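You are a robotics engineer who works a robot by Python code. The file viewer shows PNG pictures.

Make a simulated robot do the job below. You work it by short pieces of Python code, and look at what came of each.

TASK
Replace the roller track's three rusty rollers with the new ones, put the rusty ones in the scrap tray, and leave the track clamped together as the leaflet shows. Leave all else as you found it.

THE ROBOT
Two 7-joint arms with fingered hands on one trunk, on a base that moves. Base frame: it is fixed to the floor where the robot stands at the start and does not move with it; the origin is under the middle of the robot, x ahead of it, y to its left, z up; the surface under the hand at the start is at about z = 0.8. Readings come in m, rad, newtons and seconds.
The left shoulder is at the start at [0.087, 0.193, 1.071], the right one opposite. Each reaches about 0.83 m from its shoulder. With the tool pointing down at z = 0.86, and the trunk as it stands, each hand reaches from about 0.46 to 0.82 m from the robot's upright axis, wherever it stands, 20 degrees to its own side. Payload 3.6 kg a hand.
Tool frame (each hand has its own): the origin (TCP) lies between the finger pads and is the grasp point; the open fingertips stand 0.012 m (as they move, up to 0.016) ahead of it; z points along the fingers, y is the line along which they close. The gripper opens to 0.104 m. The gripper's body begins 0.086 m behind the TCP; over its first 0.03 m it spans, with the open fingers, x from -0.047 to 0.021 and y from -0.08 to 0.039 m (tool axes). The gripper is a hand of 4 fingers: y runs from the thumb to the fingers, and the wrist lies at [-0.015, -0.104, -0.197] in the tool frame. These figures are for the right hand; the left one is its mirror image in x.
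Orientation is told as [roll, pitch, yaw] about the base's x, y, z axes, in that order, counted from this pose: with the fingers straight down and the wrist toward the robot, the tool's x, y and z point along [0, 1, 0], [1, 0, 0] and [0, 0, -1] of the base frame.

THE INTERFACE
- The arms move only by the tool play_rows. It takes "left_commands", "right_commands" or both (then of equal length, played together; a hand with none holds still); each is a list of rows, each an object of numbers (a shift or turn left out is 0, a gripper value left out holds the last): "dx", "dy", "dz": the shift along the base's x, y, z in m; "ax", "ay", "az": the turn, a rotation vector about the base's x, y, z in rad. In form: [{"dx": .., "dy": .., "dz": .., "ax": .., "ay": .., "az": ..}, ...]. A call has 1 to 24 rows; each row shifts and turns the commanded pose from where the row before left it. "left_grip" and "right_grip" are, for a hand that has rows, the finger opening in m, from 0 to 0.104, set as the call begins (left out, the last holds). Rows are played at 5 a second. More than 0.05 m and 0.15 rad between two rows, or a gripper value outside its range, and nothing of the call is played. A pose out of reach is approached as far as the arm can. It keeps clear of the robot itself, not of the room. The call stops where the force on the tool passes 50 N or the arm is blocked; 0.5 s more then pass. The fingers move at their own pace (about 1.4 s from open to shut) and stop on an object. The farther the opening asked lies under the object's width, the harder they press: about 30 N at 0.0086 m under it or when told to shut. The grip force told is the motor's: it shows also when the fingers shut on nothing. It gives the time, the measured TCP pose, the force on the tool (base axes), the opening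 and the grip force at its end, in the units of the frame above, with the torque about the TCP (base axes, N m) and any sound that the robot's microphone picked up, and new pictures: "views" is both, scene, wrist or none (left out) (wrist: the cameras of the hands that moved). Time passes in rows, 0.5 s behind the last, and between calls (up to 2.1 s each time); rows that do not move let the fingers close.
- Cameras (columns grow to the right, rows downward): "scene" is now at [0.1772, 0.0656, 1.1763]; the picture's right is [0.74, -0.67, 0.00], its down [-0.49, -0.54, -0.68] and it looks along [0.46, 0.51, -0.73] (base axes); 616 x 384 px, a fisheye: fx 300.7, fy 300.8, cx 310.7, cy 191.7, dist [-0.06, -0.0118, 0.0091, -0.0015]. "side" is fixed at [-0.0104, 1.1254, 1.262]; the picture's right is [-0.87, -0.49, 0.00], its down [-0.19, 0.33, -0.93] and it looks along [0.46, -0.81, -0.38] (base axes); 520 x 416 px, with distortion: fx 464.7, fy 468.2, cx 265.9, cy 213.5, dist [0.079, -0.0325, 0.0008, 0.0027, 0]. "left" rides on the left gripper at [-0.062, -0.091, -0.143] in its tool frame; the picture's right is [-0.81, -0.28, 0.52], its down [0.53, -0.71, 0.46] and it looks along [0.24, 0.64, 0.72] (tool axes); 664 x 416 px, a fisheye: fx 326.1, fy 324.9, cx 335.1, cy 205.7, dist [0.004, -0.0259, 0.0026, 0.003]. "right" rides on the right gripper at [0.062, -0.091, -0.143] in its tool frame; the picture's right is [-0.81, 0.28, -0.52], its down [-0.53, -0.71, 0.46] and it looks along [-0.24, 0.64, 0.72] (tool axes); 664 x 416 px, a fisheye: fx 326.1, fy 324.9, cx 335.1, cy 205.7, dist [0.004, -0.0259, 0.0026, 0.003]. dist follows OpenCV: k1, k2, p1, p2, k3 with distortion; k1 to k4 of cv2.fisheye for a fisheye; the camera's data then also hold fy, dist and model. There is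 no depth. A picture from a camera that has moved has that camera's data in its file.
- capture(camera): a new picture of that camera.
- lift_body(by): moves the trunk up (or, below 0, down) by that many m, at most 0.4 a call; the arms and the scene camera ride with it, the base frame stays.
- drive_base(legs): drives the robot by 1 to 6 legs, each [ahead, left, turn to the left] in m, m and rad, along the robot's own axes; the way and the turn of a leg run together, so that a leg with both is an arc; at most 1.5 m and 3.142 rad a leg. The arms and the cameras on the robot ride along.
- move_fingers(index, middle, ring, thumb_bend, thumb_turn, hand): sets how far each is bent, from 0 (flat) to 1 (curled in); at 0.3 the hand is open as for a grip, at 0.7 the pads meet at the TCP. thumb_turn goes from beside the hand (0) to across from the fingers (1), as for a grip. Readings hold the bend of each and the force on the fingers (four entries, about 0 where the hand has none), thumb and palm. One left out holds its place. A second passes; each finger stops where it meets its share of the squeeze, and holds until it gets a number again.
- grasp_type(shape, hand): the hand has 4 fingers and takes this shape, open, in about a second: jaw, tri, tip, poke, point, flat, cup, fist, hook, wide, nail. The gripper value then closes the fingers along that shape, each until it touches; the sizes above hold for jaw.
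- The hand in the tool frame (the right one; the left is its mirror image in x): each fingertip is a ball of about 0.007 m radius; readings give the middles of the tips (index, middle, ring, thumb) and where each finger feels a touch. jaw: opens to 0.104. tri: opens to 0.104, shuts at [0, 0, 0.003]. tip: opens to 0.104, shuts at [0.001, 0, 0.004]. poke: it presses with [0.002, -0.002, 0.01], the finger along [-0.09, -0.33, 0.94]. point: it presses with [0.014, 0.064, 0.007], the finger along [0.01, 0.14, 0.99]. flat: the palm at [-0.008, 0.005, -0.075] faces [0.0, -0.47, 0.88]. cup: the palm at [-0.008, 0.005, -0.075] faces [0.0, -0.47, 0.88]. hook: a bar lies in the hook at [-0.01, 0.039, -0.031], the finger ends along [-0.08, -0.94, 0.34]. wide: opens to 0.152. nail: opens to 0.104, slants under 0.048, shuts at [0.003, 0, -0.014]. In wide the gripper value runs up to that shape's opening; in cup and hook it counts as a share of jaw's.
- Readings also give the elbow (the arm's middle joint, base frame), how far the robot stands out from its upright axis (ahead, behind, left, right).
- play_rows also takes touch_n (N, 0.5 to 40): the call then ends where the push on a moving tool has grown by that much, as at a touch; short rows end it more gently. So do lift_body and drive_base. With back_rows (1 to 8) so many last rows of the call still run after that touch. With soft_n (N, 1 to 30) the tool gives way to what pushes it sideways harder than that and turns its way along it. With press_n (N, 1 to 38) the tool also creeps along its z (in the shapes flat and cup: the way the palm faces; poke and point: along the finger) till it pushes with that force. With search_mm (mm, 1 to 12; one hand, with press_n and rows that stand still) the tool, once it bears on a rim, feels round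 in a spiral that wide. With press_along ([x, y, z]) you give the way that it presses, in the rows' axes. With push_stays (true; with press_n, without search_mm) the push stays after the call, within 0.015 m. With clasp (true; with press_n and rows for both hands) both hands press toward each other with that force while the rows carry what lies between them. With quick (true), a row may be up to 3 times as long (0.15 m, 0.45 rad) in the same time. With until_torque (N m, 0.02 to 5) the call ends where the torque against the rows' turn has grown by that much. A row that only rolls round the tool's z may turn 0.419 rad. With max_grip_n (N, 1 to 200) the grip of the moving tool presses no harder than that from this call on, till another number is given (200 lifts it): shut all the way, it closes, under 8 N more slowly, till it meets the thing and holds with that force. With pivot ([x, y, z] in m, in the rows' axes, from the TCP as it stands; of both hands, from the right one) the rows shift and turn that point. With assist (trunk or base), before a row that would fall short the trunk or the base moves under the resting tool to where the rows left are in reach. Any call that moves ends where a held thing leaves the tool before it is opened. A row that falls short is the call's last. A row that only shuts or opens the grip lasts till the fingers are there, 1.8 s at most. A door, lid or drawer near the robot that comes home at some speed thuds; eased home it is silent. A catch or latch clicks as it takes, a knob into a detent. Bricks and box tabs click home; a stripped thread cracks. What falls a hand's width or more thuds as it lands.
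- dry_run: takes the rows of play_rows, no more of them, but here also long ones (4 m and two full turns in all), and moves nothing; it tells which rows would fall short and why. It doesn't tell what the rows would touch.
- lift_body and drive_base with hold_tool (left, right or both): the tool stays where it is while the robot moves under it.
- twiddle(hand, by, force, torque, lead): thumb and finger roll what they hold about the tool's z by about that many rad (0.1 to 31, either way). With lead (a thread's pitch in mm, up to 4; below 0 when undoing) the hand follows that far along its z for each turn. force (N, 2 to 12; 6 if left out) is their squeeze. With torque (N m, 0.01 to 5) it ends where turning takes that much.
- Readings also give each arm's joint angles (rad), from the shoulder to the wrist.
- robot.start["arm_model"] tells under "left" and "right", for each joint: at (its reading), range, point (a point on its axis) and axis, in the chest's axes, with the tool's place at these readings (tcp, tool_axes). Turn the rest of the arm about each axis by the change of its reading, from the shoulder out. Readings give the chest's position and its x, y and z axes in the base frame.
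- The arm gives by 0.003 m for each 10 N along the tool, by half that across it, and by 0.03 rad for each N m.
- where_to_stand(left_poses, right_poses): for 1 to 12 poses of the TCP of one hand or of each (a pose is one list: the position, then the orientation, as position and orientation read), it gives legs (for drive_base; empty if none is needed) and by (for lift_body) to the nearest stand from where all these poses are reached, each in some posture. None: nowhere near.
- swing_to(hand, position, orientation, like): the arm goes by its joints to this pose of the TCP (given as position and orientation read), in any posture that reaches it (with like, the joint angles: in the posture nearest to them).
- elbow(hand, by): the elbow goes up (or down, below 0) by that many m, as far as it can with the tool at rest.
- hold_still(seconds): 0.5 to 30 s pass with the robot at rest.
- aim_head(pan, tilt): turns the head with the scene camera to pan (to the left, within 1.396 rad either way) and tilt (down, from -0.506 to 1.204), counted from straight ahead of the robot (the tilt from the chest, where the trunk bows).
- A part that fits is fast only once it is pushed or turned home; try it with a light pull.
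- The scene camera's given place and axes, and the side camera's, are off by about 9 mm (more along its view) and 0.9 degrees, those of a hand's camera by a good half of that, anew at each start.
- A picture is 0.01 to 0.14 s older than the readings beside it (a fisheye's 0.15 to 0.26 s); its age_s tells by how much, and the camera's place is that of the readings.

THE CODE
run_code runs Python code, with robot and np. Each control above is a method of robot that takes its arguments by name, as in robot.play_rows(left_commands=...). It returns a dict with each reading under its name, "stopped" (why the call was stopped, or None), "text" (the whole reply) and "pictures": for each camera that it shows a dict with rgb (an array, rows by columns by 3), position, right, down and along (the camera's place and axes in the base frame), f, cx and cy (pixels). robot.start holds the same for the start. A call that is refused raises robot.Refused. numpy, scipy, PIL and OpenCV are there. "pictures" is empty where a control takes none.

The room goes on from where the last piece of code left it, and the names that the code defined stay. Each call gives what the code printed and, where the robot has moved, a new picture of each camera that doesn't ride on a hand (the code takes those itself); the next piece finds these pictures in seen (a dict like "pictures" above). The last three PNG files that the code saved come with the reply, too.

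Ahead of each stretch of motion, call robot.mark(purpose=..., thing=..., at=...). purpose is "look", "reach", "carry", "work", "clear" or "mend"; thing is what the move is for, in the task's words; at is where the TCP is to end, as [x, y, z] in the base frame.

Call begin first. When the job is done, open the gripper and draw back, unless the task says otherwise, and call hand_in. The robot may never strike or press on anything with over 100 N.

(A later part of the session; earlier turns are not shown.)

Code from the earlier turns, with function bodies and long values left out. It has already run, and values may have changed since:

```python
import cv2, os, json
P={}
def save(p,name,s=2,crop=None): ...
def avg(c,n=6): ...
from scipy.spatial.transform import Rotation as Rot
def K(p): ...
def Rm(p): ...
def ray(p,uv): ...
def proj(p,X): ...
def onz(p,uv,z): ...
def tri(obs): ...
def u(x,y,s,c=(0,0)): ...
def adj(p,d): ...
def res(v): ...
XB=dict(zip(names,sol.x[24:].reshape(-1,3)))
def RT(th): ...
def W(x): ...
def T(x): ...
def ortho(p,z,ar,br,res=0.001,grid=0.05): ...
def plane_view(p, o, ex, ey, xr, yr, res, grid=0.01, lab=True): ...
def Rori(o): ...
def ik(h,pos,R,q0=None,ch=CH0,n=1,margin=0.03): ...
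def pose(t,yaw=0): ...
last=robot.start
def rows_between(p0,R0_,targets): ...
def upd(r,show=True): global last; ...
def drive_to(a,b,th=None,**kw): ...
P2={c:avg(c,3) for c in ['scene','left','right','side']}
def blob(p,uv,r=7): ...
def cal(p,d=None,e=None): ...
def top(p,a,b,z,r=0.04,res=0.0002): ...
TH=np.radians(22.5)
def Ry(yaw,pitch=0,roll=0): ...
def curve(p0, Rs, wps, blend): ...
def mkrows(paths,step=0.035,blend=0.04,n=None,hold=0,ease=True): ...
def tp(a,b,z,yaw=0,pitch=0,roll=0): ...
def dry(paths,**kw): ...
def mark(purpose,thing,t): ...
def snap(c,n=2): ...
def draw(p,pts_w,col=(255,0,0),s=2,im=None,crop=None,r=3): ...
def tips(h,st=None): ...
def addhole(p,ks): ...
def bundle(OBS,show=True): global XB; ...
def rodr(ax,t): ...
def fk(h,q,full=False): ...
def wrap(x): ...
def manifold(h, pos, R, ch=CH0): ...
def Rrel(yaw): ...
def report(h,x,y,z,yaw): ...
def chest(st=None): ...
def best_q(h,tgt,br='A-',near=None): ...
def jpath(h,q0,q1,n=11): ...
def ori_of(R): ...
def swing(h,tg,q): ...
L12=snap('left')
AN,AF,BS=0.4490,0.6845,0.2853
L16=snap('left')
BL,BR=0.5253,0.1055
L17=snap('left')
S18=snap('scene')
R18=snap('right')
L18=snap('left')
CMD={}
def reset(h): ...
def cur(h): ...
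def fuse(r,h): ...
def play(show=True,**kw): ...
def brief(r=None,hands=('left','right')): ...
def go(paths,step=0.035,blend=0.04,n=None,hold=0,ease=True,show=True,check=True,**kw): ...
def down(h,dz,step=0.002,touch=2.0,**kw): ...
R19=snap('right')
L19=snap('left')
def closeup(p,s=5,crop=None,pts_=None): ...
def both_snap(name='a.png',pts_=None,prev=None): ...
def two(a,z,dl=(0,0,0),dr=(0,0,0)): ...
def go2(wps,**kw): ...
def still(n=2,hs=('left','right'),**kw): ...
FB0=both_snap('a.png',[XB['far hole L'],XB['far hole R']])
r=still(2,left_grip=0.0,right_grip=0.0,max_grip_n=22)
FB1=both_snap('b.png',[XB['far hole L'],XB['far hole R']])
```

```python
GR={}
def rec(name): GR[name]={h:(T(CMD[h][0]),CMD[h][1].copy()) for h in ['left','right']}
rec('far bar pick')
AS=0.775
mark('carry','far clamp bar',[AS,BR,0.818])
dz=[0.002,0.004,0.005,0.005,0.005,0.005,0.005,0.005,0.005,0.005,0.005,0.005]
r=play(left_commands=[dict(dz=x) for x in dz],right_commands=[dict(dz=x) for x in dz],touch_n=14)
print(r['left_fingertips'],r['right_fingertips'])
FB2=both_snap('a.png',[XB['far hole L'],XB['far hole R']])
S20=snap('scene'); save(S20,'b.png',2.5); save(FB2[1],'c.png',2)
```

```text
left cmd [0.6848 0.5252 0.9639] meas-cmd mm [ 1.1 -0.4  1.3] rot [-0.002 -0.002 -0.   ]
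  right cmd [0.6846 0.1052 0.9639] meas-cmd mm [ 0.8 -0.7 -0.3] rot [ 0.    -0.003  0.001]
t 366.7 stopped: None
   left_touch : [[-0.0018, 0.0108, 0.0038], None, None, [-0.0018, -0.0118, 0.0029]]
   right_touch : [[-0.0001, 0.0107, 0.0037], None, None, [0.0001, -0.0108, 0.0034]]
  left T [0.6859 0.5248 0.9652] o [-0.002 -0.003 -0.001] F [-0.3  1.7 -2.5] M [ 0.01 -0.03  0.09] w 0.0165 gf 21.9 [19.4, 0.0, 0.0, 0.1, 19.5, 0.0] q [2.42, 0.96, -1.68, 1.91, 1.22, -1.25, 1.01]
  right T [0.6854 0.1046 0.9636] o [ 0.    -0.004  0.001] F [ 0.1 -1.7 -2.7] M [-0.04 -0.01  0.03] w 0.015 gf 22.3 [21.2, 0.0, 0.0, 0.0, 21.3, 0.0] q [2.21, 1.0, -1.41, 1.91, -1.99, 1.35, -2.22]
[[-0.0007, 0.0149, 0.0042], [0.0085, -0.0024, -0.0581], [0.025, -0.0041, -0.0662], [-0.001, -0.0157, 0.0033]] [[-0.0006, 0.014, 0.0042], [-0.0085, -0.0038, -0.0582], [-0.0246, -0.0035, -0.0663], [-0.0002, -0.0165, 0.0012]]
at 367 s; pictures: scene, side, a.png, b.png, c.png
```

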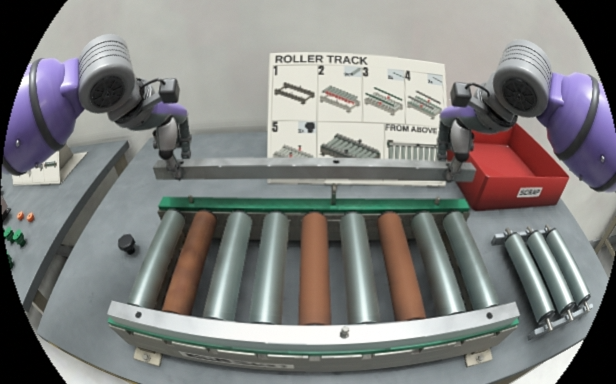

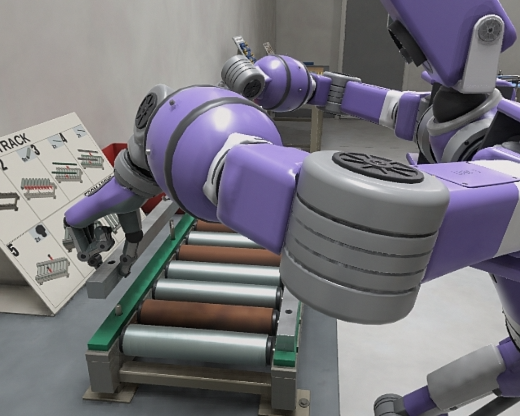

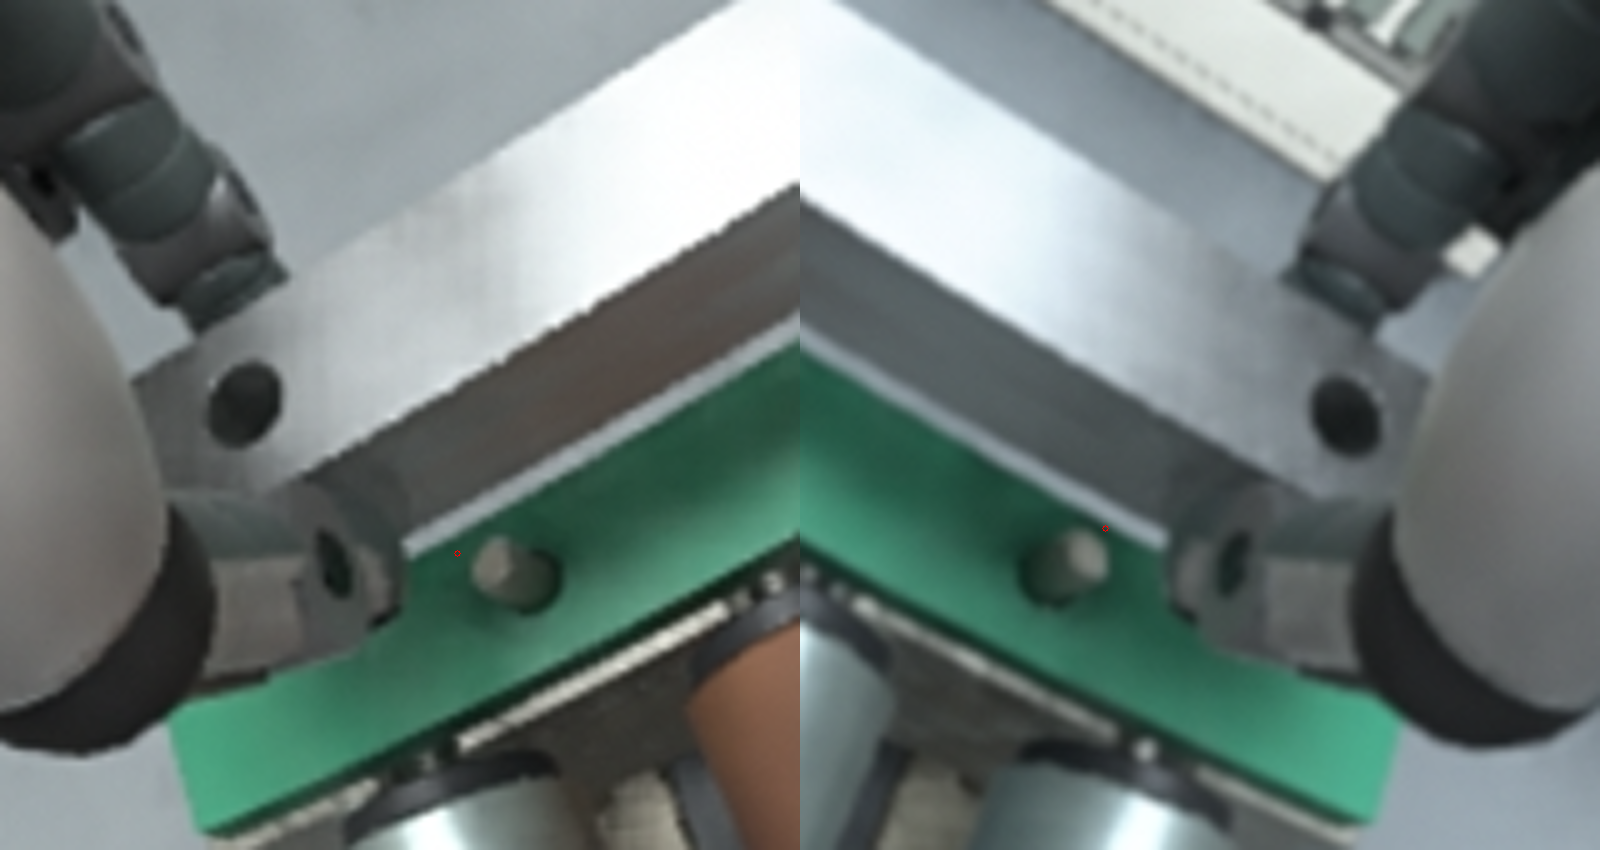

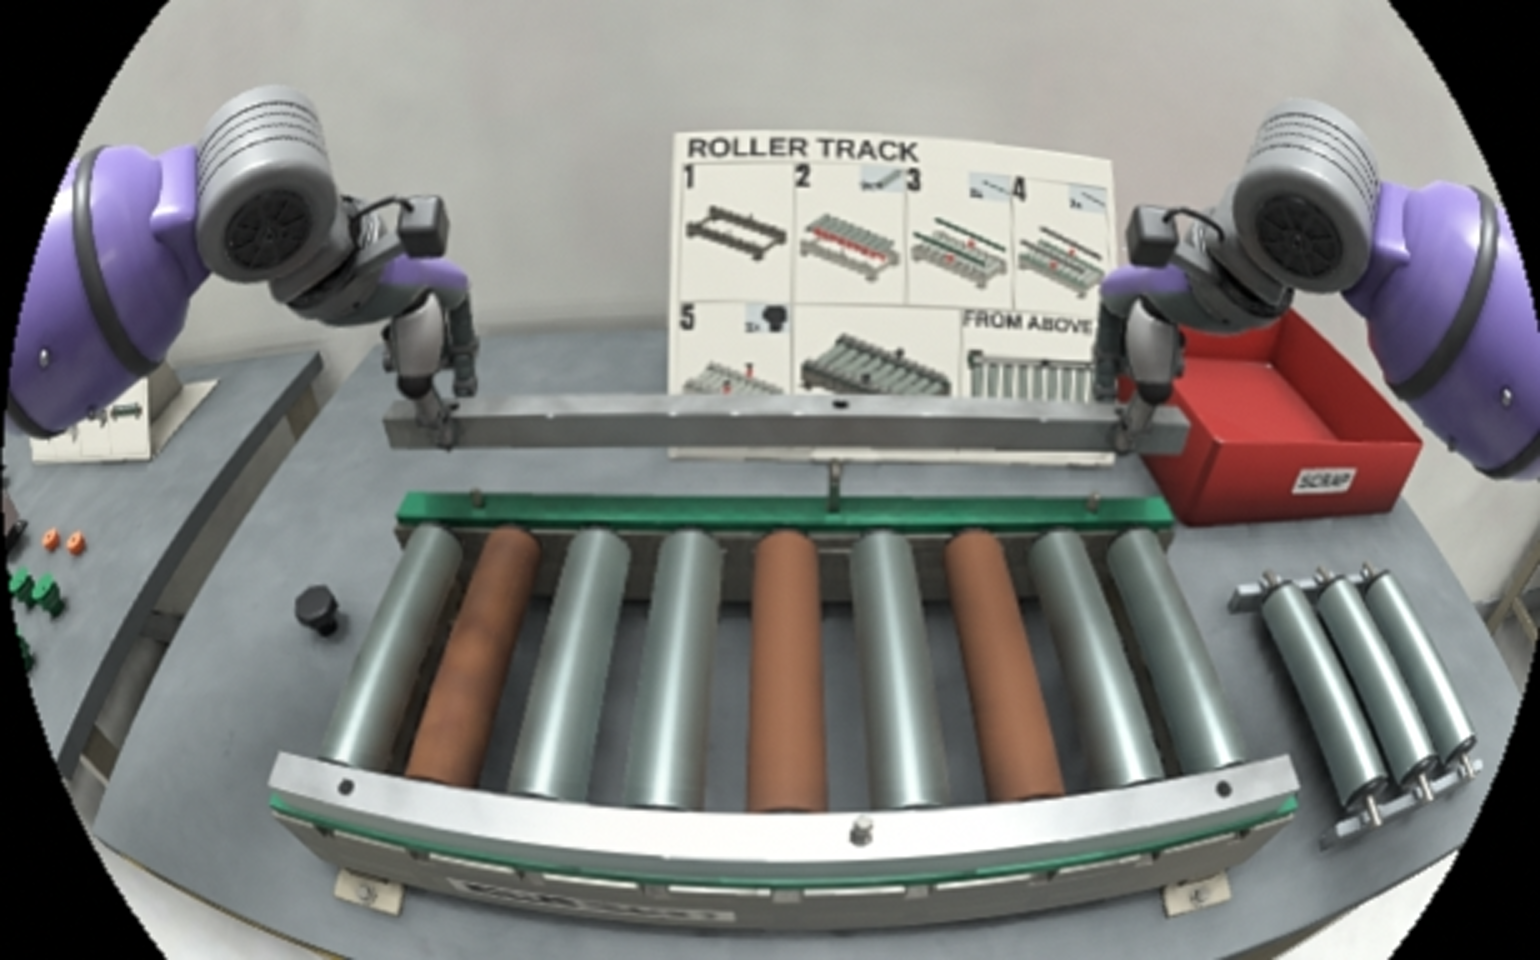

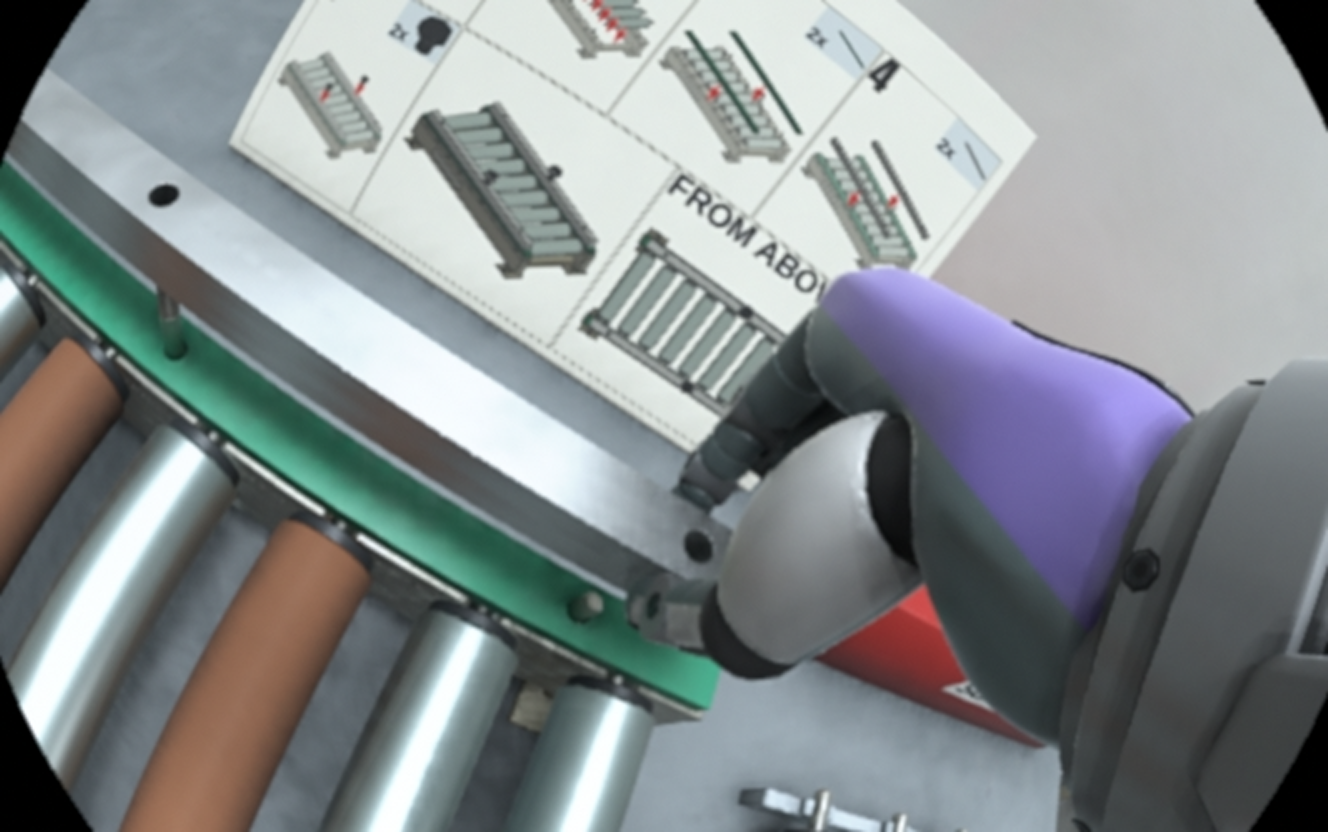

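```python
def rel2(wps,**kw):
    # the same path for both hands, from the right hand's commanded pose: (a,z) way points
    p0=T(CMD['right'][0]); paths={}
    for h in ['left','right']:
        c=T(CMD[h][0]); paths[h]=[(W(c+[w[0]-p0[0],(w[2] if len(w)>2 else 0),w[1]-p0[2]]),CMD[h][1]) for w in wps]
    return go(paths,**kw)
r=rel2([(AS,0.966),(AS,0.86)],step=0.025,blend=0.035)
r=down(['left','right'],0.048,0.004,2.5)
FB3=both_snap('a.png')
D21=snap('side');S21=snap('scene'); save(D21,'b.png',3)
```

```text
left cmd [0.7752 0.5252 0.86  ] meas-cmd mm [ 1.2 -1.1 -0.2] rot [-0.003  0.003 -0.002]
  right cmd [0.775  0.1052 0.86  ] meas-cmd mm [ 1.1 -0.1  0. ] rot [ 0.    -0.003  0.001]
t 369.2 stopped: None
   left_touch : [[-0.0023, 0.0109, 0.0043], None, None, [-0.0011, -0.011, 0.0026]]
   right_touch : [[0.0005, 0.0108, 0.0046], None, None, [0.0001, -0.0112, 0.0039]]
  left T [0.7765 0.5241 0.8598] o [-0.003  0.002 -0.003] F [ 0.5  0.9 -1.9] M [ 0.01 -0.01  0.02] w 0.0165 gf 21.9 [19.5, 0.0, 0.0, 0.0, 19.5, 0.0] q [2.2, 0.76, -1.74, 1.5, 1.12, -0.99, 0.91]
  right T [0.7761 0.1051 0.86  ] o [ 0.    -0.004  0.001] F [ 0.1 -0.2 -2.2] M [0.02 0.01 0.01] w 0.0149 gf 22.5 [21.4, 0.1, 0.1, 0.0, 21.2, 0.1] q [2.02, 0.8, -1.46, 1.5, -2.12, 1.09, -2.34]
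  left cmd [0.7752 0.5252 0.8157] meas-cmd mm [ 1.6 -1.  -0. ] rot [-0.003  0.003 -0.004]
  right cmd [0.775  0.1052 0.816 ] meas-cmd mm [1.6 0.3 0. ] rot [ 0.    -0.005  0.001]
t 372.3 stopped: stopped in row 12 (left hand): the force on the tool changed by as much as was asked; the commanded pose now lies on the row's line, as far along as the tool got
   left_touch : [[-0.0002, 0.0113, 0.0033], None, None, [-0.0016, -0.0106, 0.0033]]
   right_touch : [[0.0005, 0.0106, 0.0039], None, None, [0.0003, -0.0114, 0.0021]]
  left T [0.7768 0.5241 0.8157] o [-0.003  0.002 -0.005] F [-1.2 -0.  -0.6] M [-0.02  0.01 -0.05] w 0.0165 gf 22.0 [20.7, 0.0, 0.0, 0.0, 21.0, 0.0] q [2.1, 0.74, -1.74, 1.47, 1.04, -0.92, 0.95]
  right T [0.7766 0.1055 0.816 ] o [ 0.    -0.006  0.001] F [-0.5  0.4 -0.7] M [-0.02 -0.01  0.01] w 0.0149 gf 22.0 [21.5, 0.0, 0.1, 0.1, 21.3, 0.1] q [1.95, 0.79, -1.51, 1.47, -2.18, 1.0, -2.29]
at 372 s; pictures: scene, side, a.png, b.png
```

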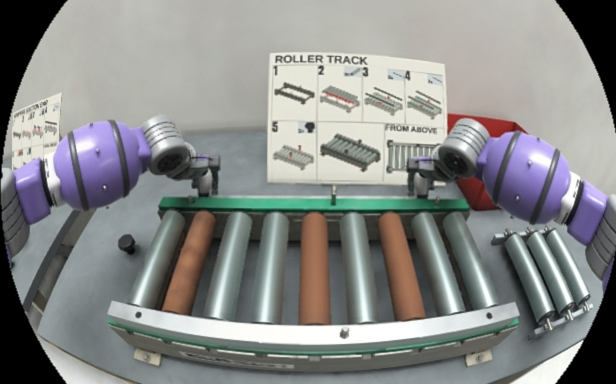

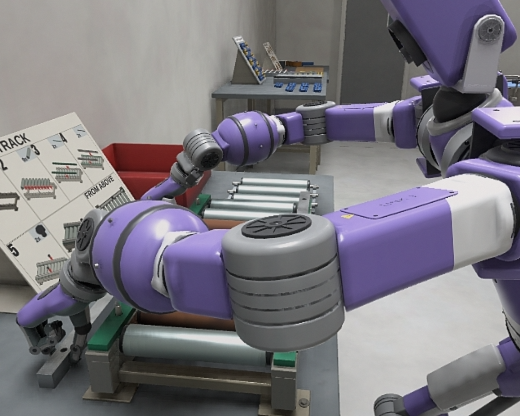

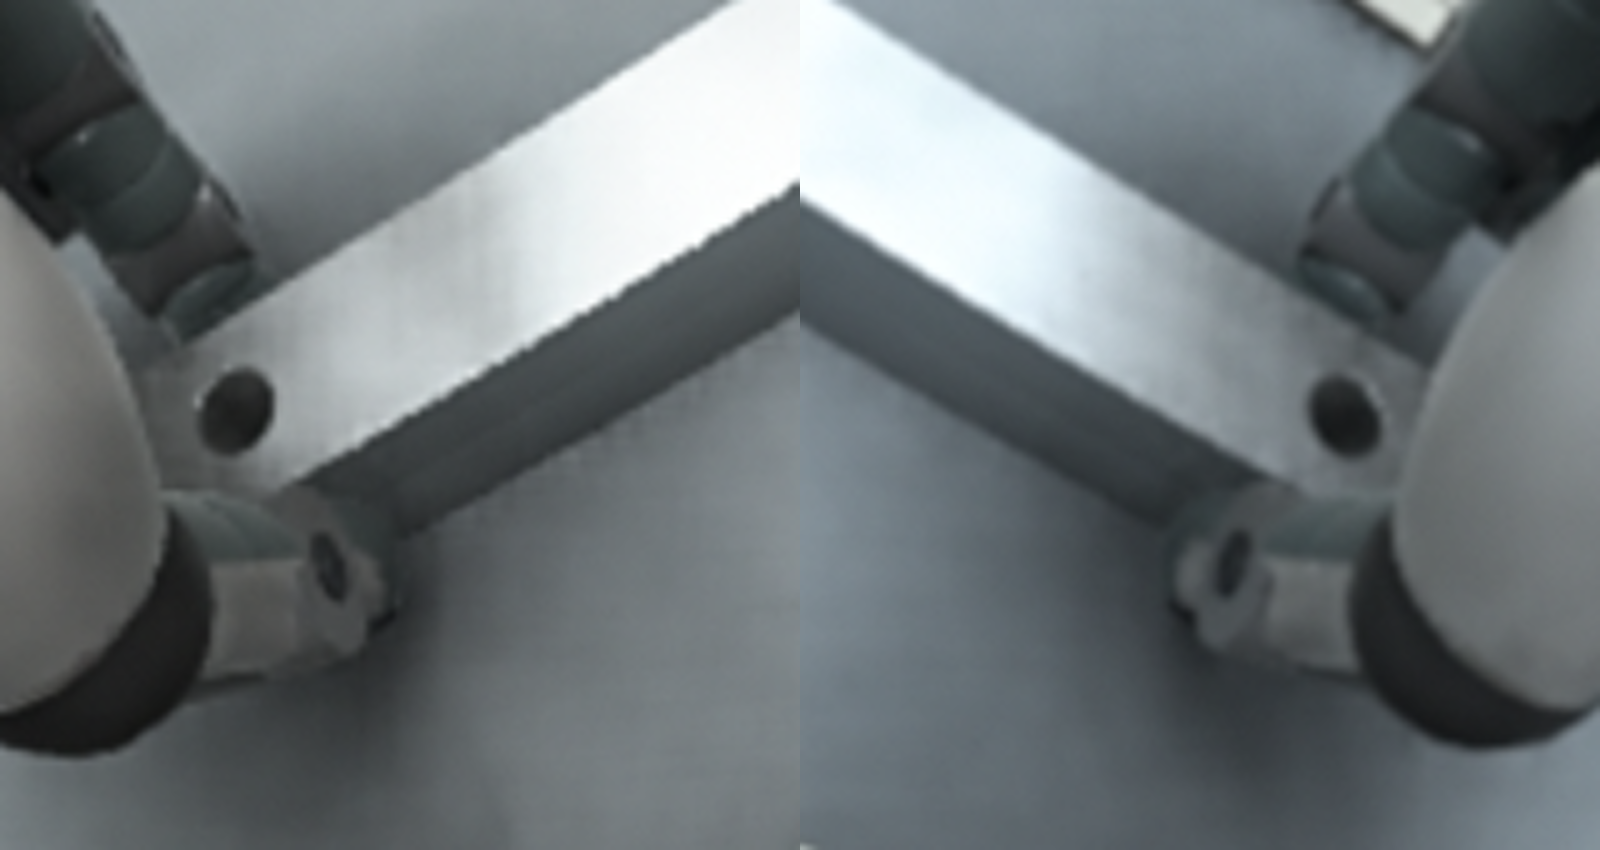

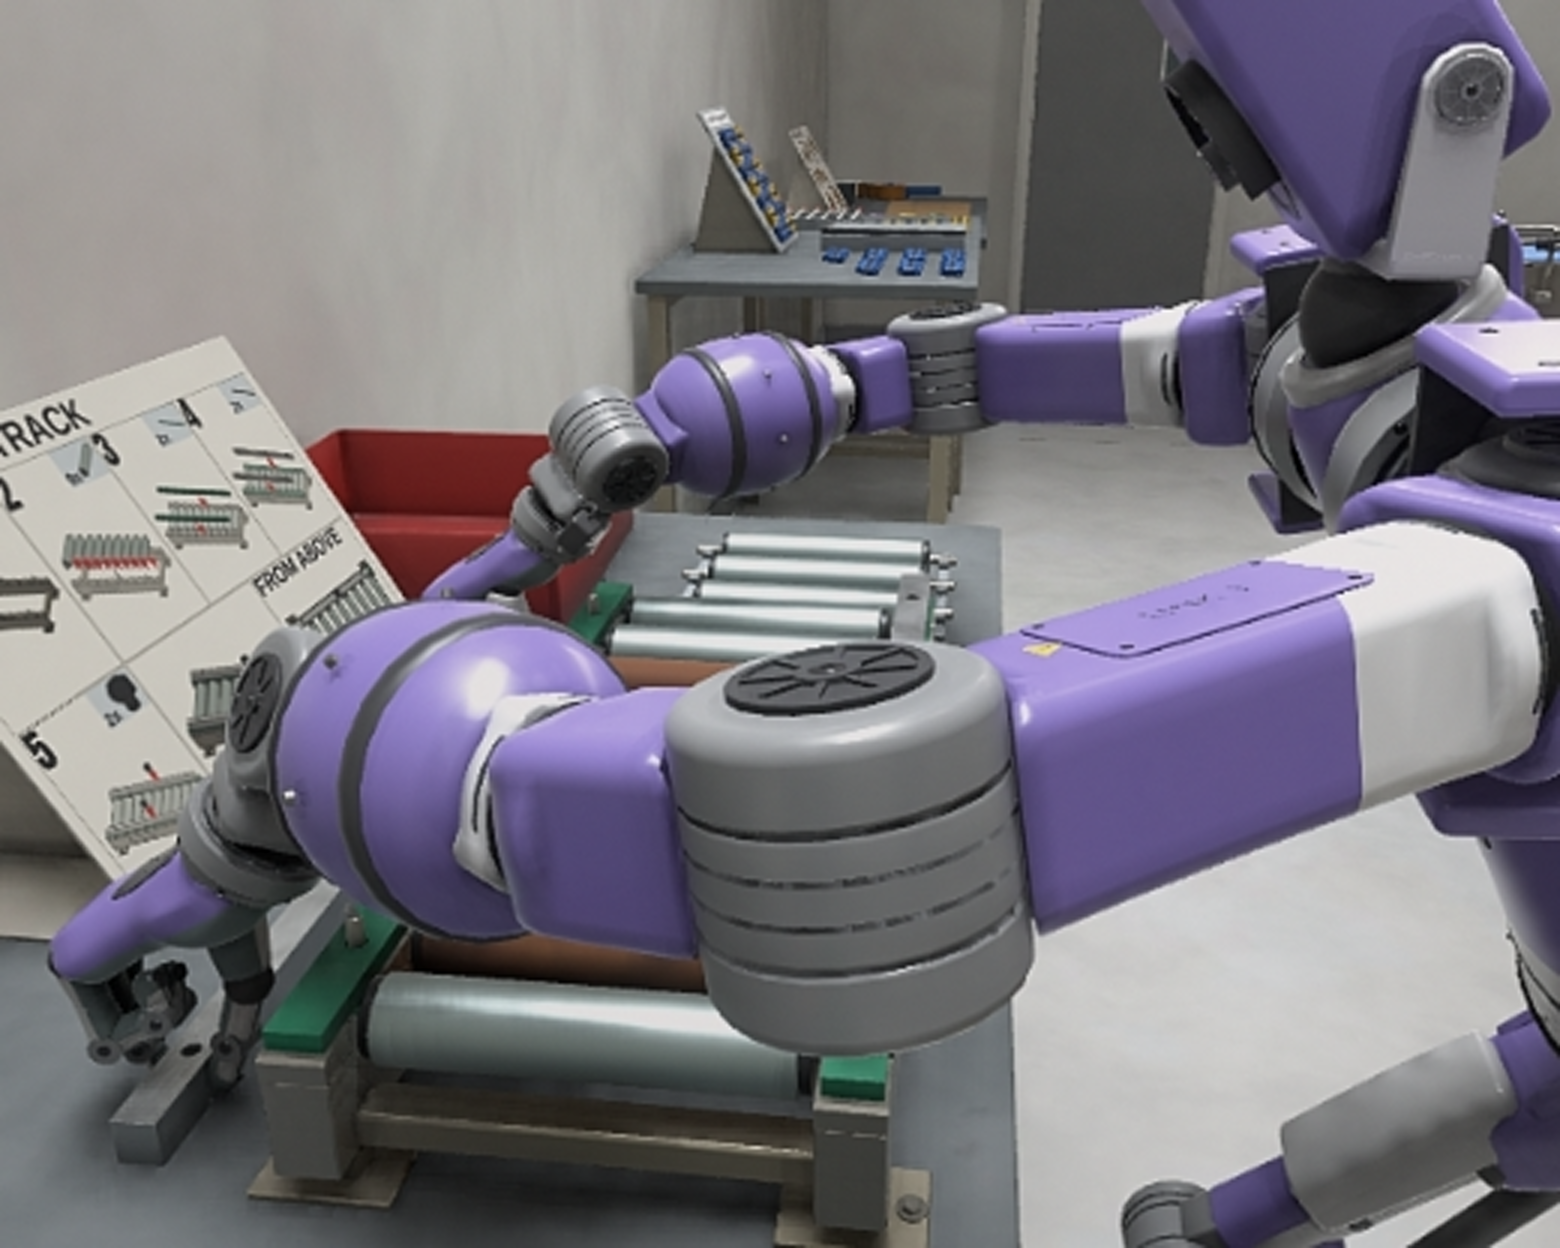

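```python
rec('far bar set')
mark('clear','far clamp bar',[AS,BR,0.96])
r=still(2,left_grip=0.04,right_grip=0.04,show=False)
FB4=both_snap('a.png')
r=rel2([(AS,0.92),(AS-0.04,0.965)],step=0.03,blend=0.02)
mark('reach','near clamp bar',[AN,BR,0.908])
r=drive_to(0.002,0.318)
for h in ['left','right']: reset(h)
w=[two(AN,0.965),two(AN,0.885)]
dry({'left':[x[0] for x in w],'right':[x[1] for x in w]})
w=[two(AN,0.965),two(AN,0.885),two(AN,0.965),two(AS,0.965),two(AS,0.816)]
dry({'left':[x[0] for x in w],'right':[x[1] for x in w]},blend=0.001)
```

```text
left cmd [0.7354 0.5249 0.9647] meas-cmd mm [ 0.7  0.2 -0. ] rot [-0.002  0.001 -0.001]
  right cmd [0.7348 0.1054 0.9645] meas-cmd mm [-0.8  0.1 -1.9] rot [ 0.    -0.004  0.001]
t 376.2 stopped: None
  left T [0.7359 0.525  0.9647] o [-0.003  0.001 -0.003] F [-0.8 -0.2  0. ] M [0.02 0.   0.01] w 0.0404 gf 0.0 [0.0, 0.0, 0.0, 0.1, 0.0, 0.0] q [2.38, 0.86, -1.62, 1.68, 1.24, -1.24, 0.89]
  right T [0.7342 0.1054 0.9631] o [ 0.    -0.006  0.001] F [ 0.5 -0.1 -0.7] M [ 0.01  0.04 -0.02] w 0.0394 gf 0.0 [0.1, 0.0, 0.0, 0.0, 0.0, 0.0] q [2.21, 0.89, -1.38, 1.69, -1.98, 1.33, -2.33]
t 377.9 stopped: None
  left T [0.6262 0.5175 0.9636] o [-0.003  0.002 -0.003] F [ 0.8  0.3 -0.2] M [-0.04 -0.01  0.  ] w 0.0404 gf 0.1 [0.1, 0.1, 0.1, 0.0, 0.1, 0.1] q [2.38, 0.85, -1.62, 1.68, 1.24, -1.24, 0.89]
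  right T [0.6257 0.0982 0.9633] o [ 0.    -0.004  0.001] F [ 0.5  0.1 -0.7] M [ 0.02 -0.01 -0.01] w 0.0394 gf 0.1 [0.0, 0.1, 0.0, 0.0, 0.0, 0.0] q [2.21, 0.89, -1.38, 1.68, -1.98, 1.33, -2.33]
base T [0.0004 0.3151 0.    ] -0.004699081698724128
DRY ['every row is in reach']
DRY ['every row is in reach']
at 378 s; pictures: scene, side, a.png
```

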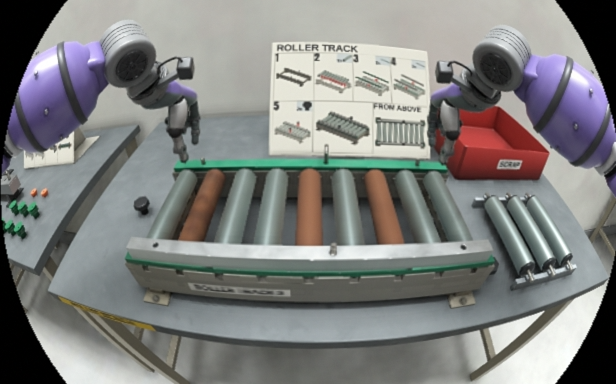

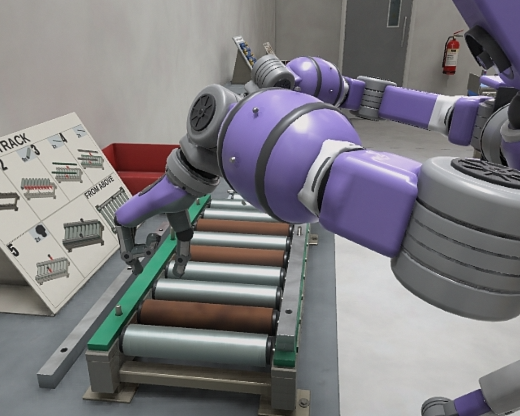

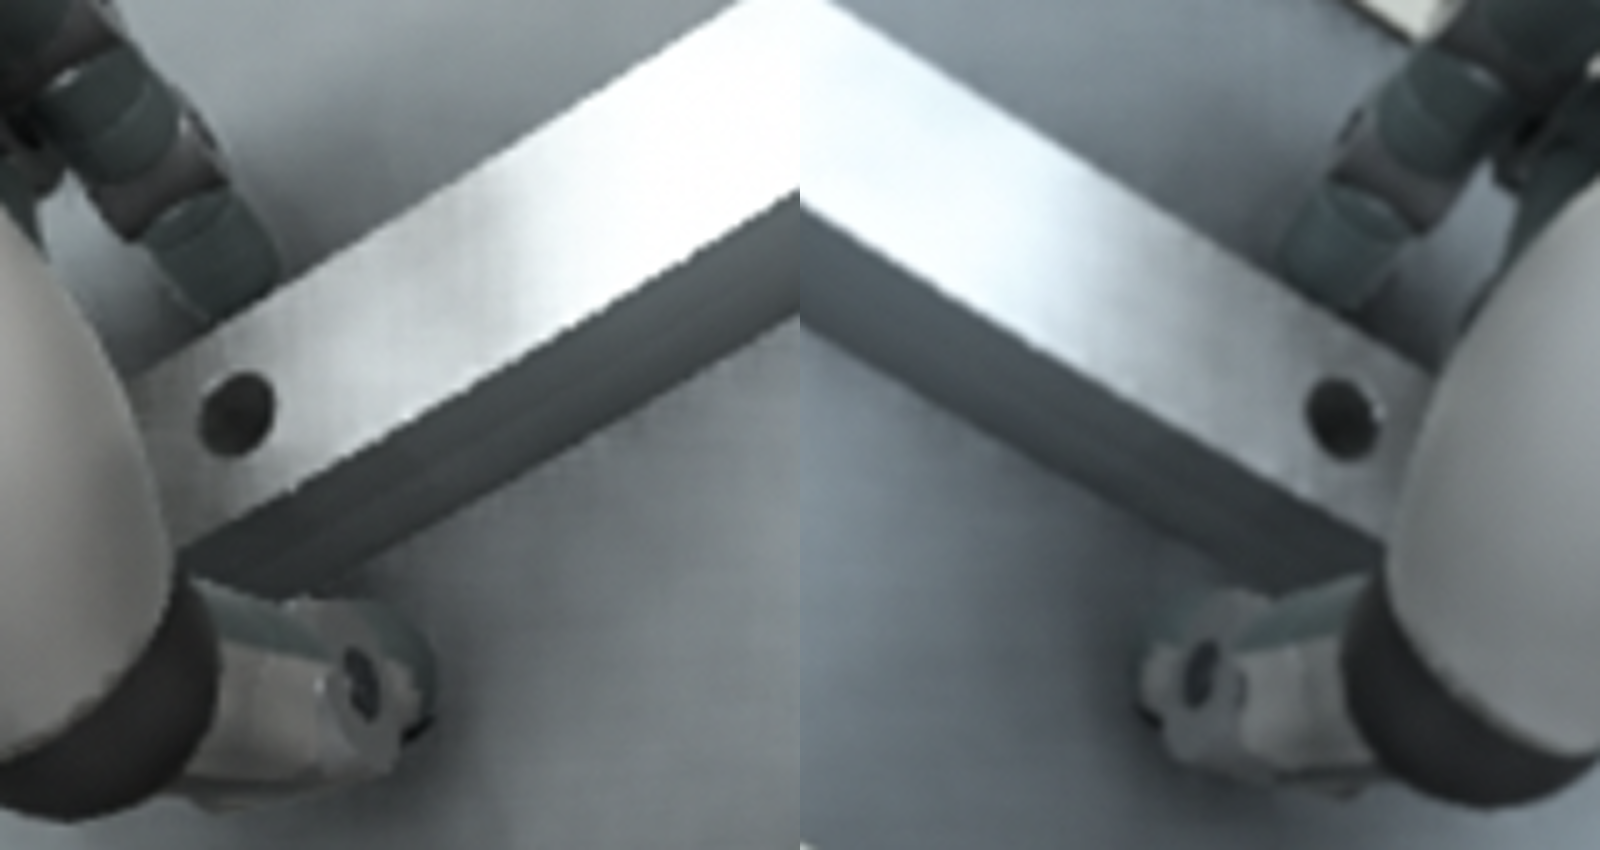

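```python
r=go2([(AN,0.965),(AN,0.945)],step=0.03,blend=0.02)
r=go2([(AN,0.908)],step=0.015,hold=2)
def hole_px(p,uv0,r=16):
    # ellipse fit to the strongest dark-inside edge round uv0
    g=cv2.GaussianBlur(p['rgb'].astype(np.float32).mean(2),(0,0),0.6); c=np.array(uv0,float)
    from scipy.ndimage import map_coordinates
    for it in range(4):
        an=np.linspace(0,2*np.pi,48,endpoint=False); rr=np.arange(3,r,0.1)
        V=map_coordinates(g,[c[1]+np.outer(np.sin(an),rr),c[0]+np.outer(np.cos(an),rr)],order=3)
        e=rr[np.gradient(V,axis=1).argmax(1)]; ok=np.abs(e-np.median(e))<(5 if it==0 else 2.5)
        pt=np.c_[c[0]+e*np.cos(an),c[1]+e*np.sin(an)][ok]; el=cv2.fitEllipse(pt.astype(np.float32)); c=np.array(el[0])
    return c,np.array(el[1])
TOOLCAM={}
def toolcam(h):
    s=1 if h=='right' else -1
    ps=[p for p in [P[h],P2[h],FB0[h=='right'],FB1[h=='right'],FB2[h=='right'],FB3[h=='right'],FB4[h=='right']] if 'state' in p]
    Rs=[Rm(p)@Rori(p['state'][h+'_orientation']) for p in ps]; R=Rot.from_matrix(Rs).mean().as_matrix()
    q=dict(ps[0]); q['position']=np.array([s*0.062,-0.091,-0.143]); q['right'],q['down'],q['along']=R; return cal(q)
for h in ['left','right']: TOOLCAM[h]=toolcam(h)
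def hole_tool(p,zt,guess=(0,0)):
    c=TOOLCAM[p['cam']]; uv0=proj(c,[guess[0],guess[1],zt]); uv,sz=hole_px(p,uv0); x=onz(c,uv,zt)
    return np.array([x[1],x[0]]),uv,sz   # (a,b) offset of the hole from the TCP
def holes(pr,zt,name=''):
    o=[hole_tool(p,zt) for p in pr]; print(name,*['%s ab mm %s px %s size %s |'%(h,(x[0]*1000).round(1),x[1].round(1),x[2].round(1)) for h,x in zip('LR',o)]); return [x[0] for x in o]
NB0=both_snap('a.png')
for n,pr in dict(FB0=FB0,FB1=FB1,FB2=FB2,FB3=FB3,FB4=FB4,NB0=NB0).items(): holes(pr,-0.007,n)
```

```text
left cmd [0.4488 0.5252 0.9458] meas-cmd mm [-0.3 -0.2  1.6] rot [-0.003  0.001 -0.003]
  right cmd [0.4491 0.1054 0.9449] meas-cmd mm [ 0.2 -0.3 -0.1] rot [-0.001 -0.001  0.002]
t 380.2 stopped: None
  left T [0.4487 0.5251 0.9466] o [-0.003  0.001 -0.003] F [ 0.5 -0.5  0.3] M [-0.01  0.    0.  ] w 0.0404 gf 0.0 [0.0, 0.0, 0.1, 0.0, 0.1, 0.0] q [2.39, 1.24, -1.54, 2.41, 1.21, -1.43, 1.2]
  right T [0.4492 0.1052 0.9449] o [-0.001 -0.001  0.002] F [-0.4 -0.1  0.3] M [0.01 0.03 0.  ] w 0.0394 gf 0.1 [0.0, 0.1, 0.1, 0.1, 0.1, 0.1] q [2.18, 1.24, -1.31, 2.42, -1.96, 1.49, -1.98]
  left cmd [0.4487 0.5248 0.9081] meas-cmd mm [-0.8 -1.3  0.2] rot [-0.001  0.002 -0.003]
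  right cmd [0.449  0.1051 0.9082] meas-cmd mm [ 0.1 -1.1  0.5] rot [-0.001 -0.001  0.   ]
t 381.7 stopped: None
  left T [0.4482 0.524  0.9082] o [-0.001  0.002 -0.003] F [-0.   0.1  0. ] M [ 0.01 -0.02  0.  ] w 0.0404 gf 0.0 [0.0, 0.1, 0.1, 0.0, 0.0, 0.0] q [2.31, 1.25, -1.62, 2.44, 1.06, -1.36, 1.24]
  right T [0.4491 0.1044 0.9085] o [-0.001 -0.001  0.   ] F [ 0.2 -0.1  0.1] M [0.02 0.   0.  ] w 0.0394 gf 0.0 [0.0, 0.1, 0.0, 0.0, 0.0, 0.0] q [2.08, 1.26, -1.37, 2.44, -2.09, 1.42, -1.94]
FB0 L ab mm [1.2 1.2] px [320.  260.5] size [25.3 28.5] | R ab mm [-1.  -1.3] px [347.2 273.6] size [13.2 17.6] |
FB1 L ab mm [1.5 0.9] px [320.3 259.9] size [23.5 29.2] | R ab mm [-0.4 -1.8] px [348.2 273.1] size [12.9 17.1] |
FB2 L ab mm [1.4 0.4] px [321.2 259.6] size [23.2 29.4] | R ab mm [-0.3 -2. ] px [348.6 273. ] size [12.9 17. ] |
FB3 L ab mm [-1.8 -2.4] px [327. 262.] size [13.8 18.2] | R ab mm [-0.3 -1.9] px [348.4 273. ] size [12.8 17.3] |
FB4 L ab mm [-2.2 -2.3] px [327.1 262.6] size [14.  18.1] | R ab mm [-0.8 -1.6] px [347.8 273.5] size [12.9 17.4] |
NB0 L ab mm [-1.8 -2.1] px [326.6 262.3] size [14.  18.4] | R ab mm [-1.5  0.6] px [344.2 272.6] size [13.2 17.4] |
at 382 s; pictures: scene, side, a.png
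```

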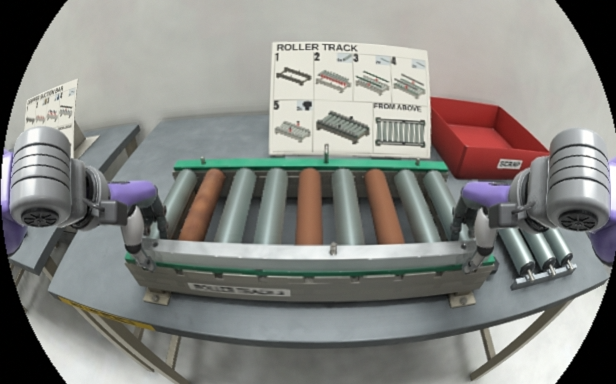

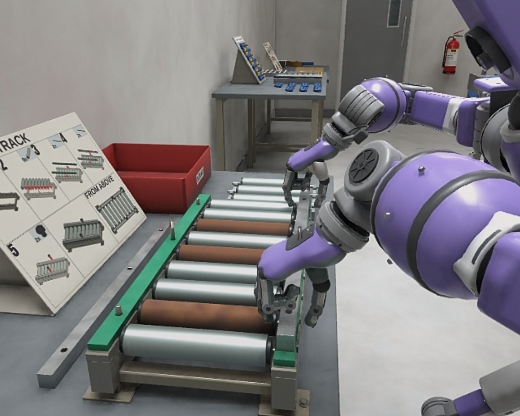

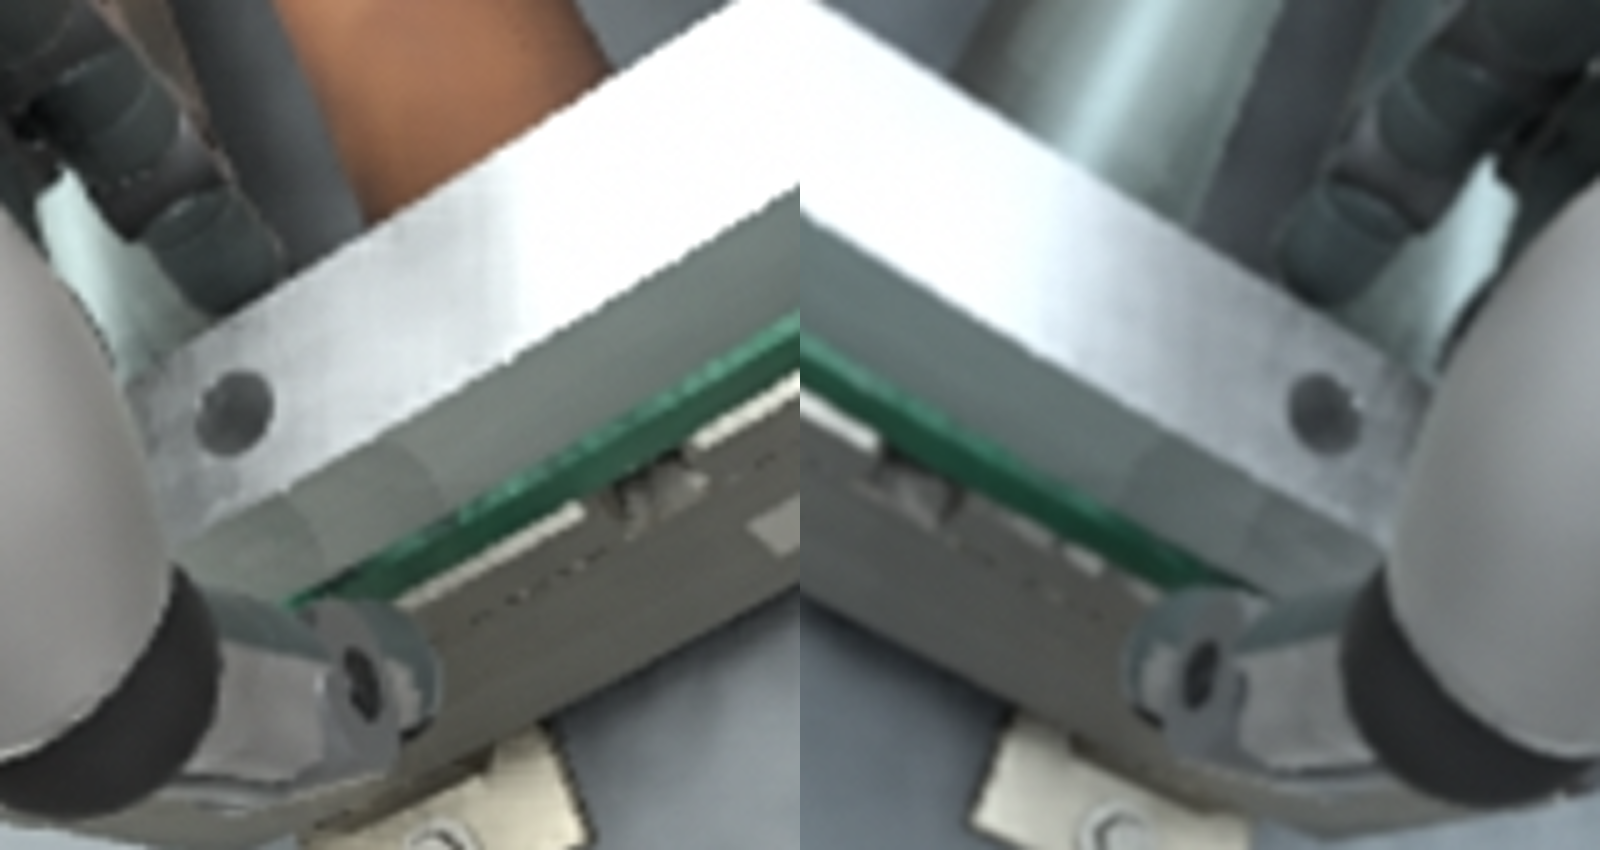

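```python
def holes(pr,zt,name=''):
    o=[hole_tool(p,zt,g) for p,g in zip(pr,[(-0.002,-0.002),(-0.001,-0.001)])]; print(name,*['%s ab mm %s px %s size %s |'%(h,(x[0]*1000).round(1),x[1].round(1),x[2].round(1)) for h,x in zip('LR',o)]); return [x[0] for x in o]
r=still(2,left_grip=0.0,right_grip=0.0,max_grip_n=22)
NB1=both_snap('a.png'); rec('near bar pick')
mark('carry','near clamp bar',[AS,BR,0.840])
def lift2(dz,touch=14): return play(left_commands=[dict(dz=x) for x in dz],right_commands=[dict(dz=x) for x in dz],touch_n=touch)
r=lift2([0.003]+[0.005]*9)
assert not r['stopped']
NB2=both_snap('a.png')
r=rel2([(AN+0.02,0.972),(AS,0.972),(AS,0.852)],step=0.03,blend=0.035,hold=1)
NB3=both_snap('b.png')
for n,pr in dict(FB0=FB0,FB1=FB1,FB2=FB2,NB1=NB1,NB2=NB2,NB3=NB3).items(): holes(pr,-0.007,n)
D22=snap('side'); save(D22,'c.png',8,(10,300,130,416))
```

```text
left cmd [0.4487 0.5248 0.9081] meas-cmd mm [-0.3 -0.8 -0.1] rot [-0.001  0.    -0.002]
  right cmd [0.449  0.1051 0.9082] meas-cmd mm [ 0.3 -0.7  0.5] rot [-0.001 -0.001  0.   ]
t 383.8 stopped: None
   left_touch : [[0.0003, 0.0111, 0.0033], None, None, [0.0, -0.0111, 0.0025]]
   right_touch : [[0.001, 0.0092, 0.0043], None, None, [-0.0005, -0.0127, 0.0028]]
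  left T [0.4485 0.524  0.908 ] o [-0.001  0.001 -0.003] F [0.2 0.1 0.1] M [-0.02 -0.04  0.02] w 0.016 gf 22.6 [20.2, 0.1, 0.0, 0.1, 20.2, 0.0] q [2.31, 1.25, -1.62, 2.44, 1.06, -1.36, 1.24]
  right T [0.4494 0.1044 0.9087] o [-0.001 -0.001  0.   ] F [ 0.7 -0.5  0.2] M [-0.01 -0.02 -0.01] w 0.0131 gf 22.8 [22.1, 0.0, 0.1, 0.1, 20.5, 0.0] q [2.08, 1.26, -1.37, 2.44, -2.09, 1.42, -1.94]
  left cmd [0.4487 0.5248 0.9561] meas-cmd mm [1.3 0.6 0.1] rot [-0.001  0.001 -0.002]
  right cmd [0.449  0.1051 0.9562] meas-cmd mm [ 0.5 -0.6  2. ] rot [-0.001 -0.001  0.   ]
t 386.2 stopped: None
   left_touch : [[0.0006, 0.0108, 0.0043], None, None, [-0.0001, -0.0113, 0.003]]
   right_touch : [[0.0004, 0.0093, 0.0043], None, None, [0.0009, -0.0135, 0.0032]]
  left T [0.45   0.5254 0.9562] o [-0.001  0.002 -0.003] F [-0.1  1.2 -1.9] M [ 0.03  0.02 -0.02] w 0.016 gf 21.7 [20.1, 0.0, 0.0, 0.0, 20.1, 0.0] q [2.4, 1.24, -1.52, 2.4, 1.23, -1.44, 1.18]
  right T [0.4495 0.1045 0.9582] o [-0.001 -0.001  0.   ] F [-0.3 -0.4 -1. ] M [-0.02  0.02  0.  ] w 0.0125 gf 22.4 [20.8, 0.0, 0.0, 0.0, 20.9, 0.1] q [2.17, 1.23, -1.27, 2.41, -1.93, 1.52, -1.99]
  left cmd [0.7747 0.5248 0.8519] meas-cmd mm [1.  0.4 0.1] rot [-0.001  0.    -0.003]
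  right cmd [0.775  0.1051 0.852 ] meas-cmd mm [ 0.7 -0.2 -1.1] rot [-0.003 -0.001  0.   ]
t 390.6 stopped: None
   left_touch : [[-0.0009, 0.0116, 0.0036], None, None, [-0.0007, -0.0104, 0.0029]]
   right_touch : [[0.0006, 0.0092, 0.0043], None, None, [-0.0003, -0.0131, 0.0027]]
  left T [0.7756 0.5253 0.852 ] o [-0.001  0.001 -0.004] F [-0.4  0.9 -2.2] M [ 0.01  0.01 -0.04] w 0.016 gf 21.8 [19.5, 0.0, 0.0, 0.0, 19.5, 0.1] q [2.08, 0.37, -1.49, 0.66, 1.28, -0.93, 0.36]
  right T [0.7757 0.1049 0.8509] o [-0.003 -0.001  0.   ] F [ 0.7 -2.1 -1.7] M [ 0.   -0.04  0.  ] w 0.0133 gf 22.0 [21.8, 0.1, 0.1, 0.0, 21.6, 0.0] q [2.03, 0.37, -1.34, 0.66, -1.99, 0.97, -2.8]
FB0 L ab mm [-1.9 -2.1] px [326.7 262.4] size [14.2 18.6] | R ab mm [-1.  -1.3] px [347.2 273.6] size [13.2 17.6] |
FB1 L ab mm [-1.4 -3. ] px [327.8 260.7] size [13.5 18.2] | R ab mm [-0.4 -1.8] px [348.2 273.1] size [12.9 17.1] |
FB2 L ab mm [-1.5 -3.5] px [328.5 260.6] size [13.7 18.3] | R ab mm [-0.3 -2. ] px [348.6 273. ] size [12.9 17. ] |
NB1 L ab mm [-2.6 -1.8] px [326.5 263.6] size [14.1 18.7] | R ab mm [-3.   0.8] px [343.1 274.8] size [13.4 17.7] |
NB2 L ab mm [-2.6 -1.9] px [326.6 263.7] size [13.8 18.3] | R ab mm [-3.1  0.9] px [343.  274.9] size [13.2 17.1] |
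NB3 L ab mm [-2.5 -2. ] px [326.8 263.4] size [13.6 18.3] | R ab mm [-2.8  0.9] px [343.1 274.4] size [12.7 17.1] |
at 391 s; pictures: scene, side, a.png, b.png, c.png
```

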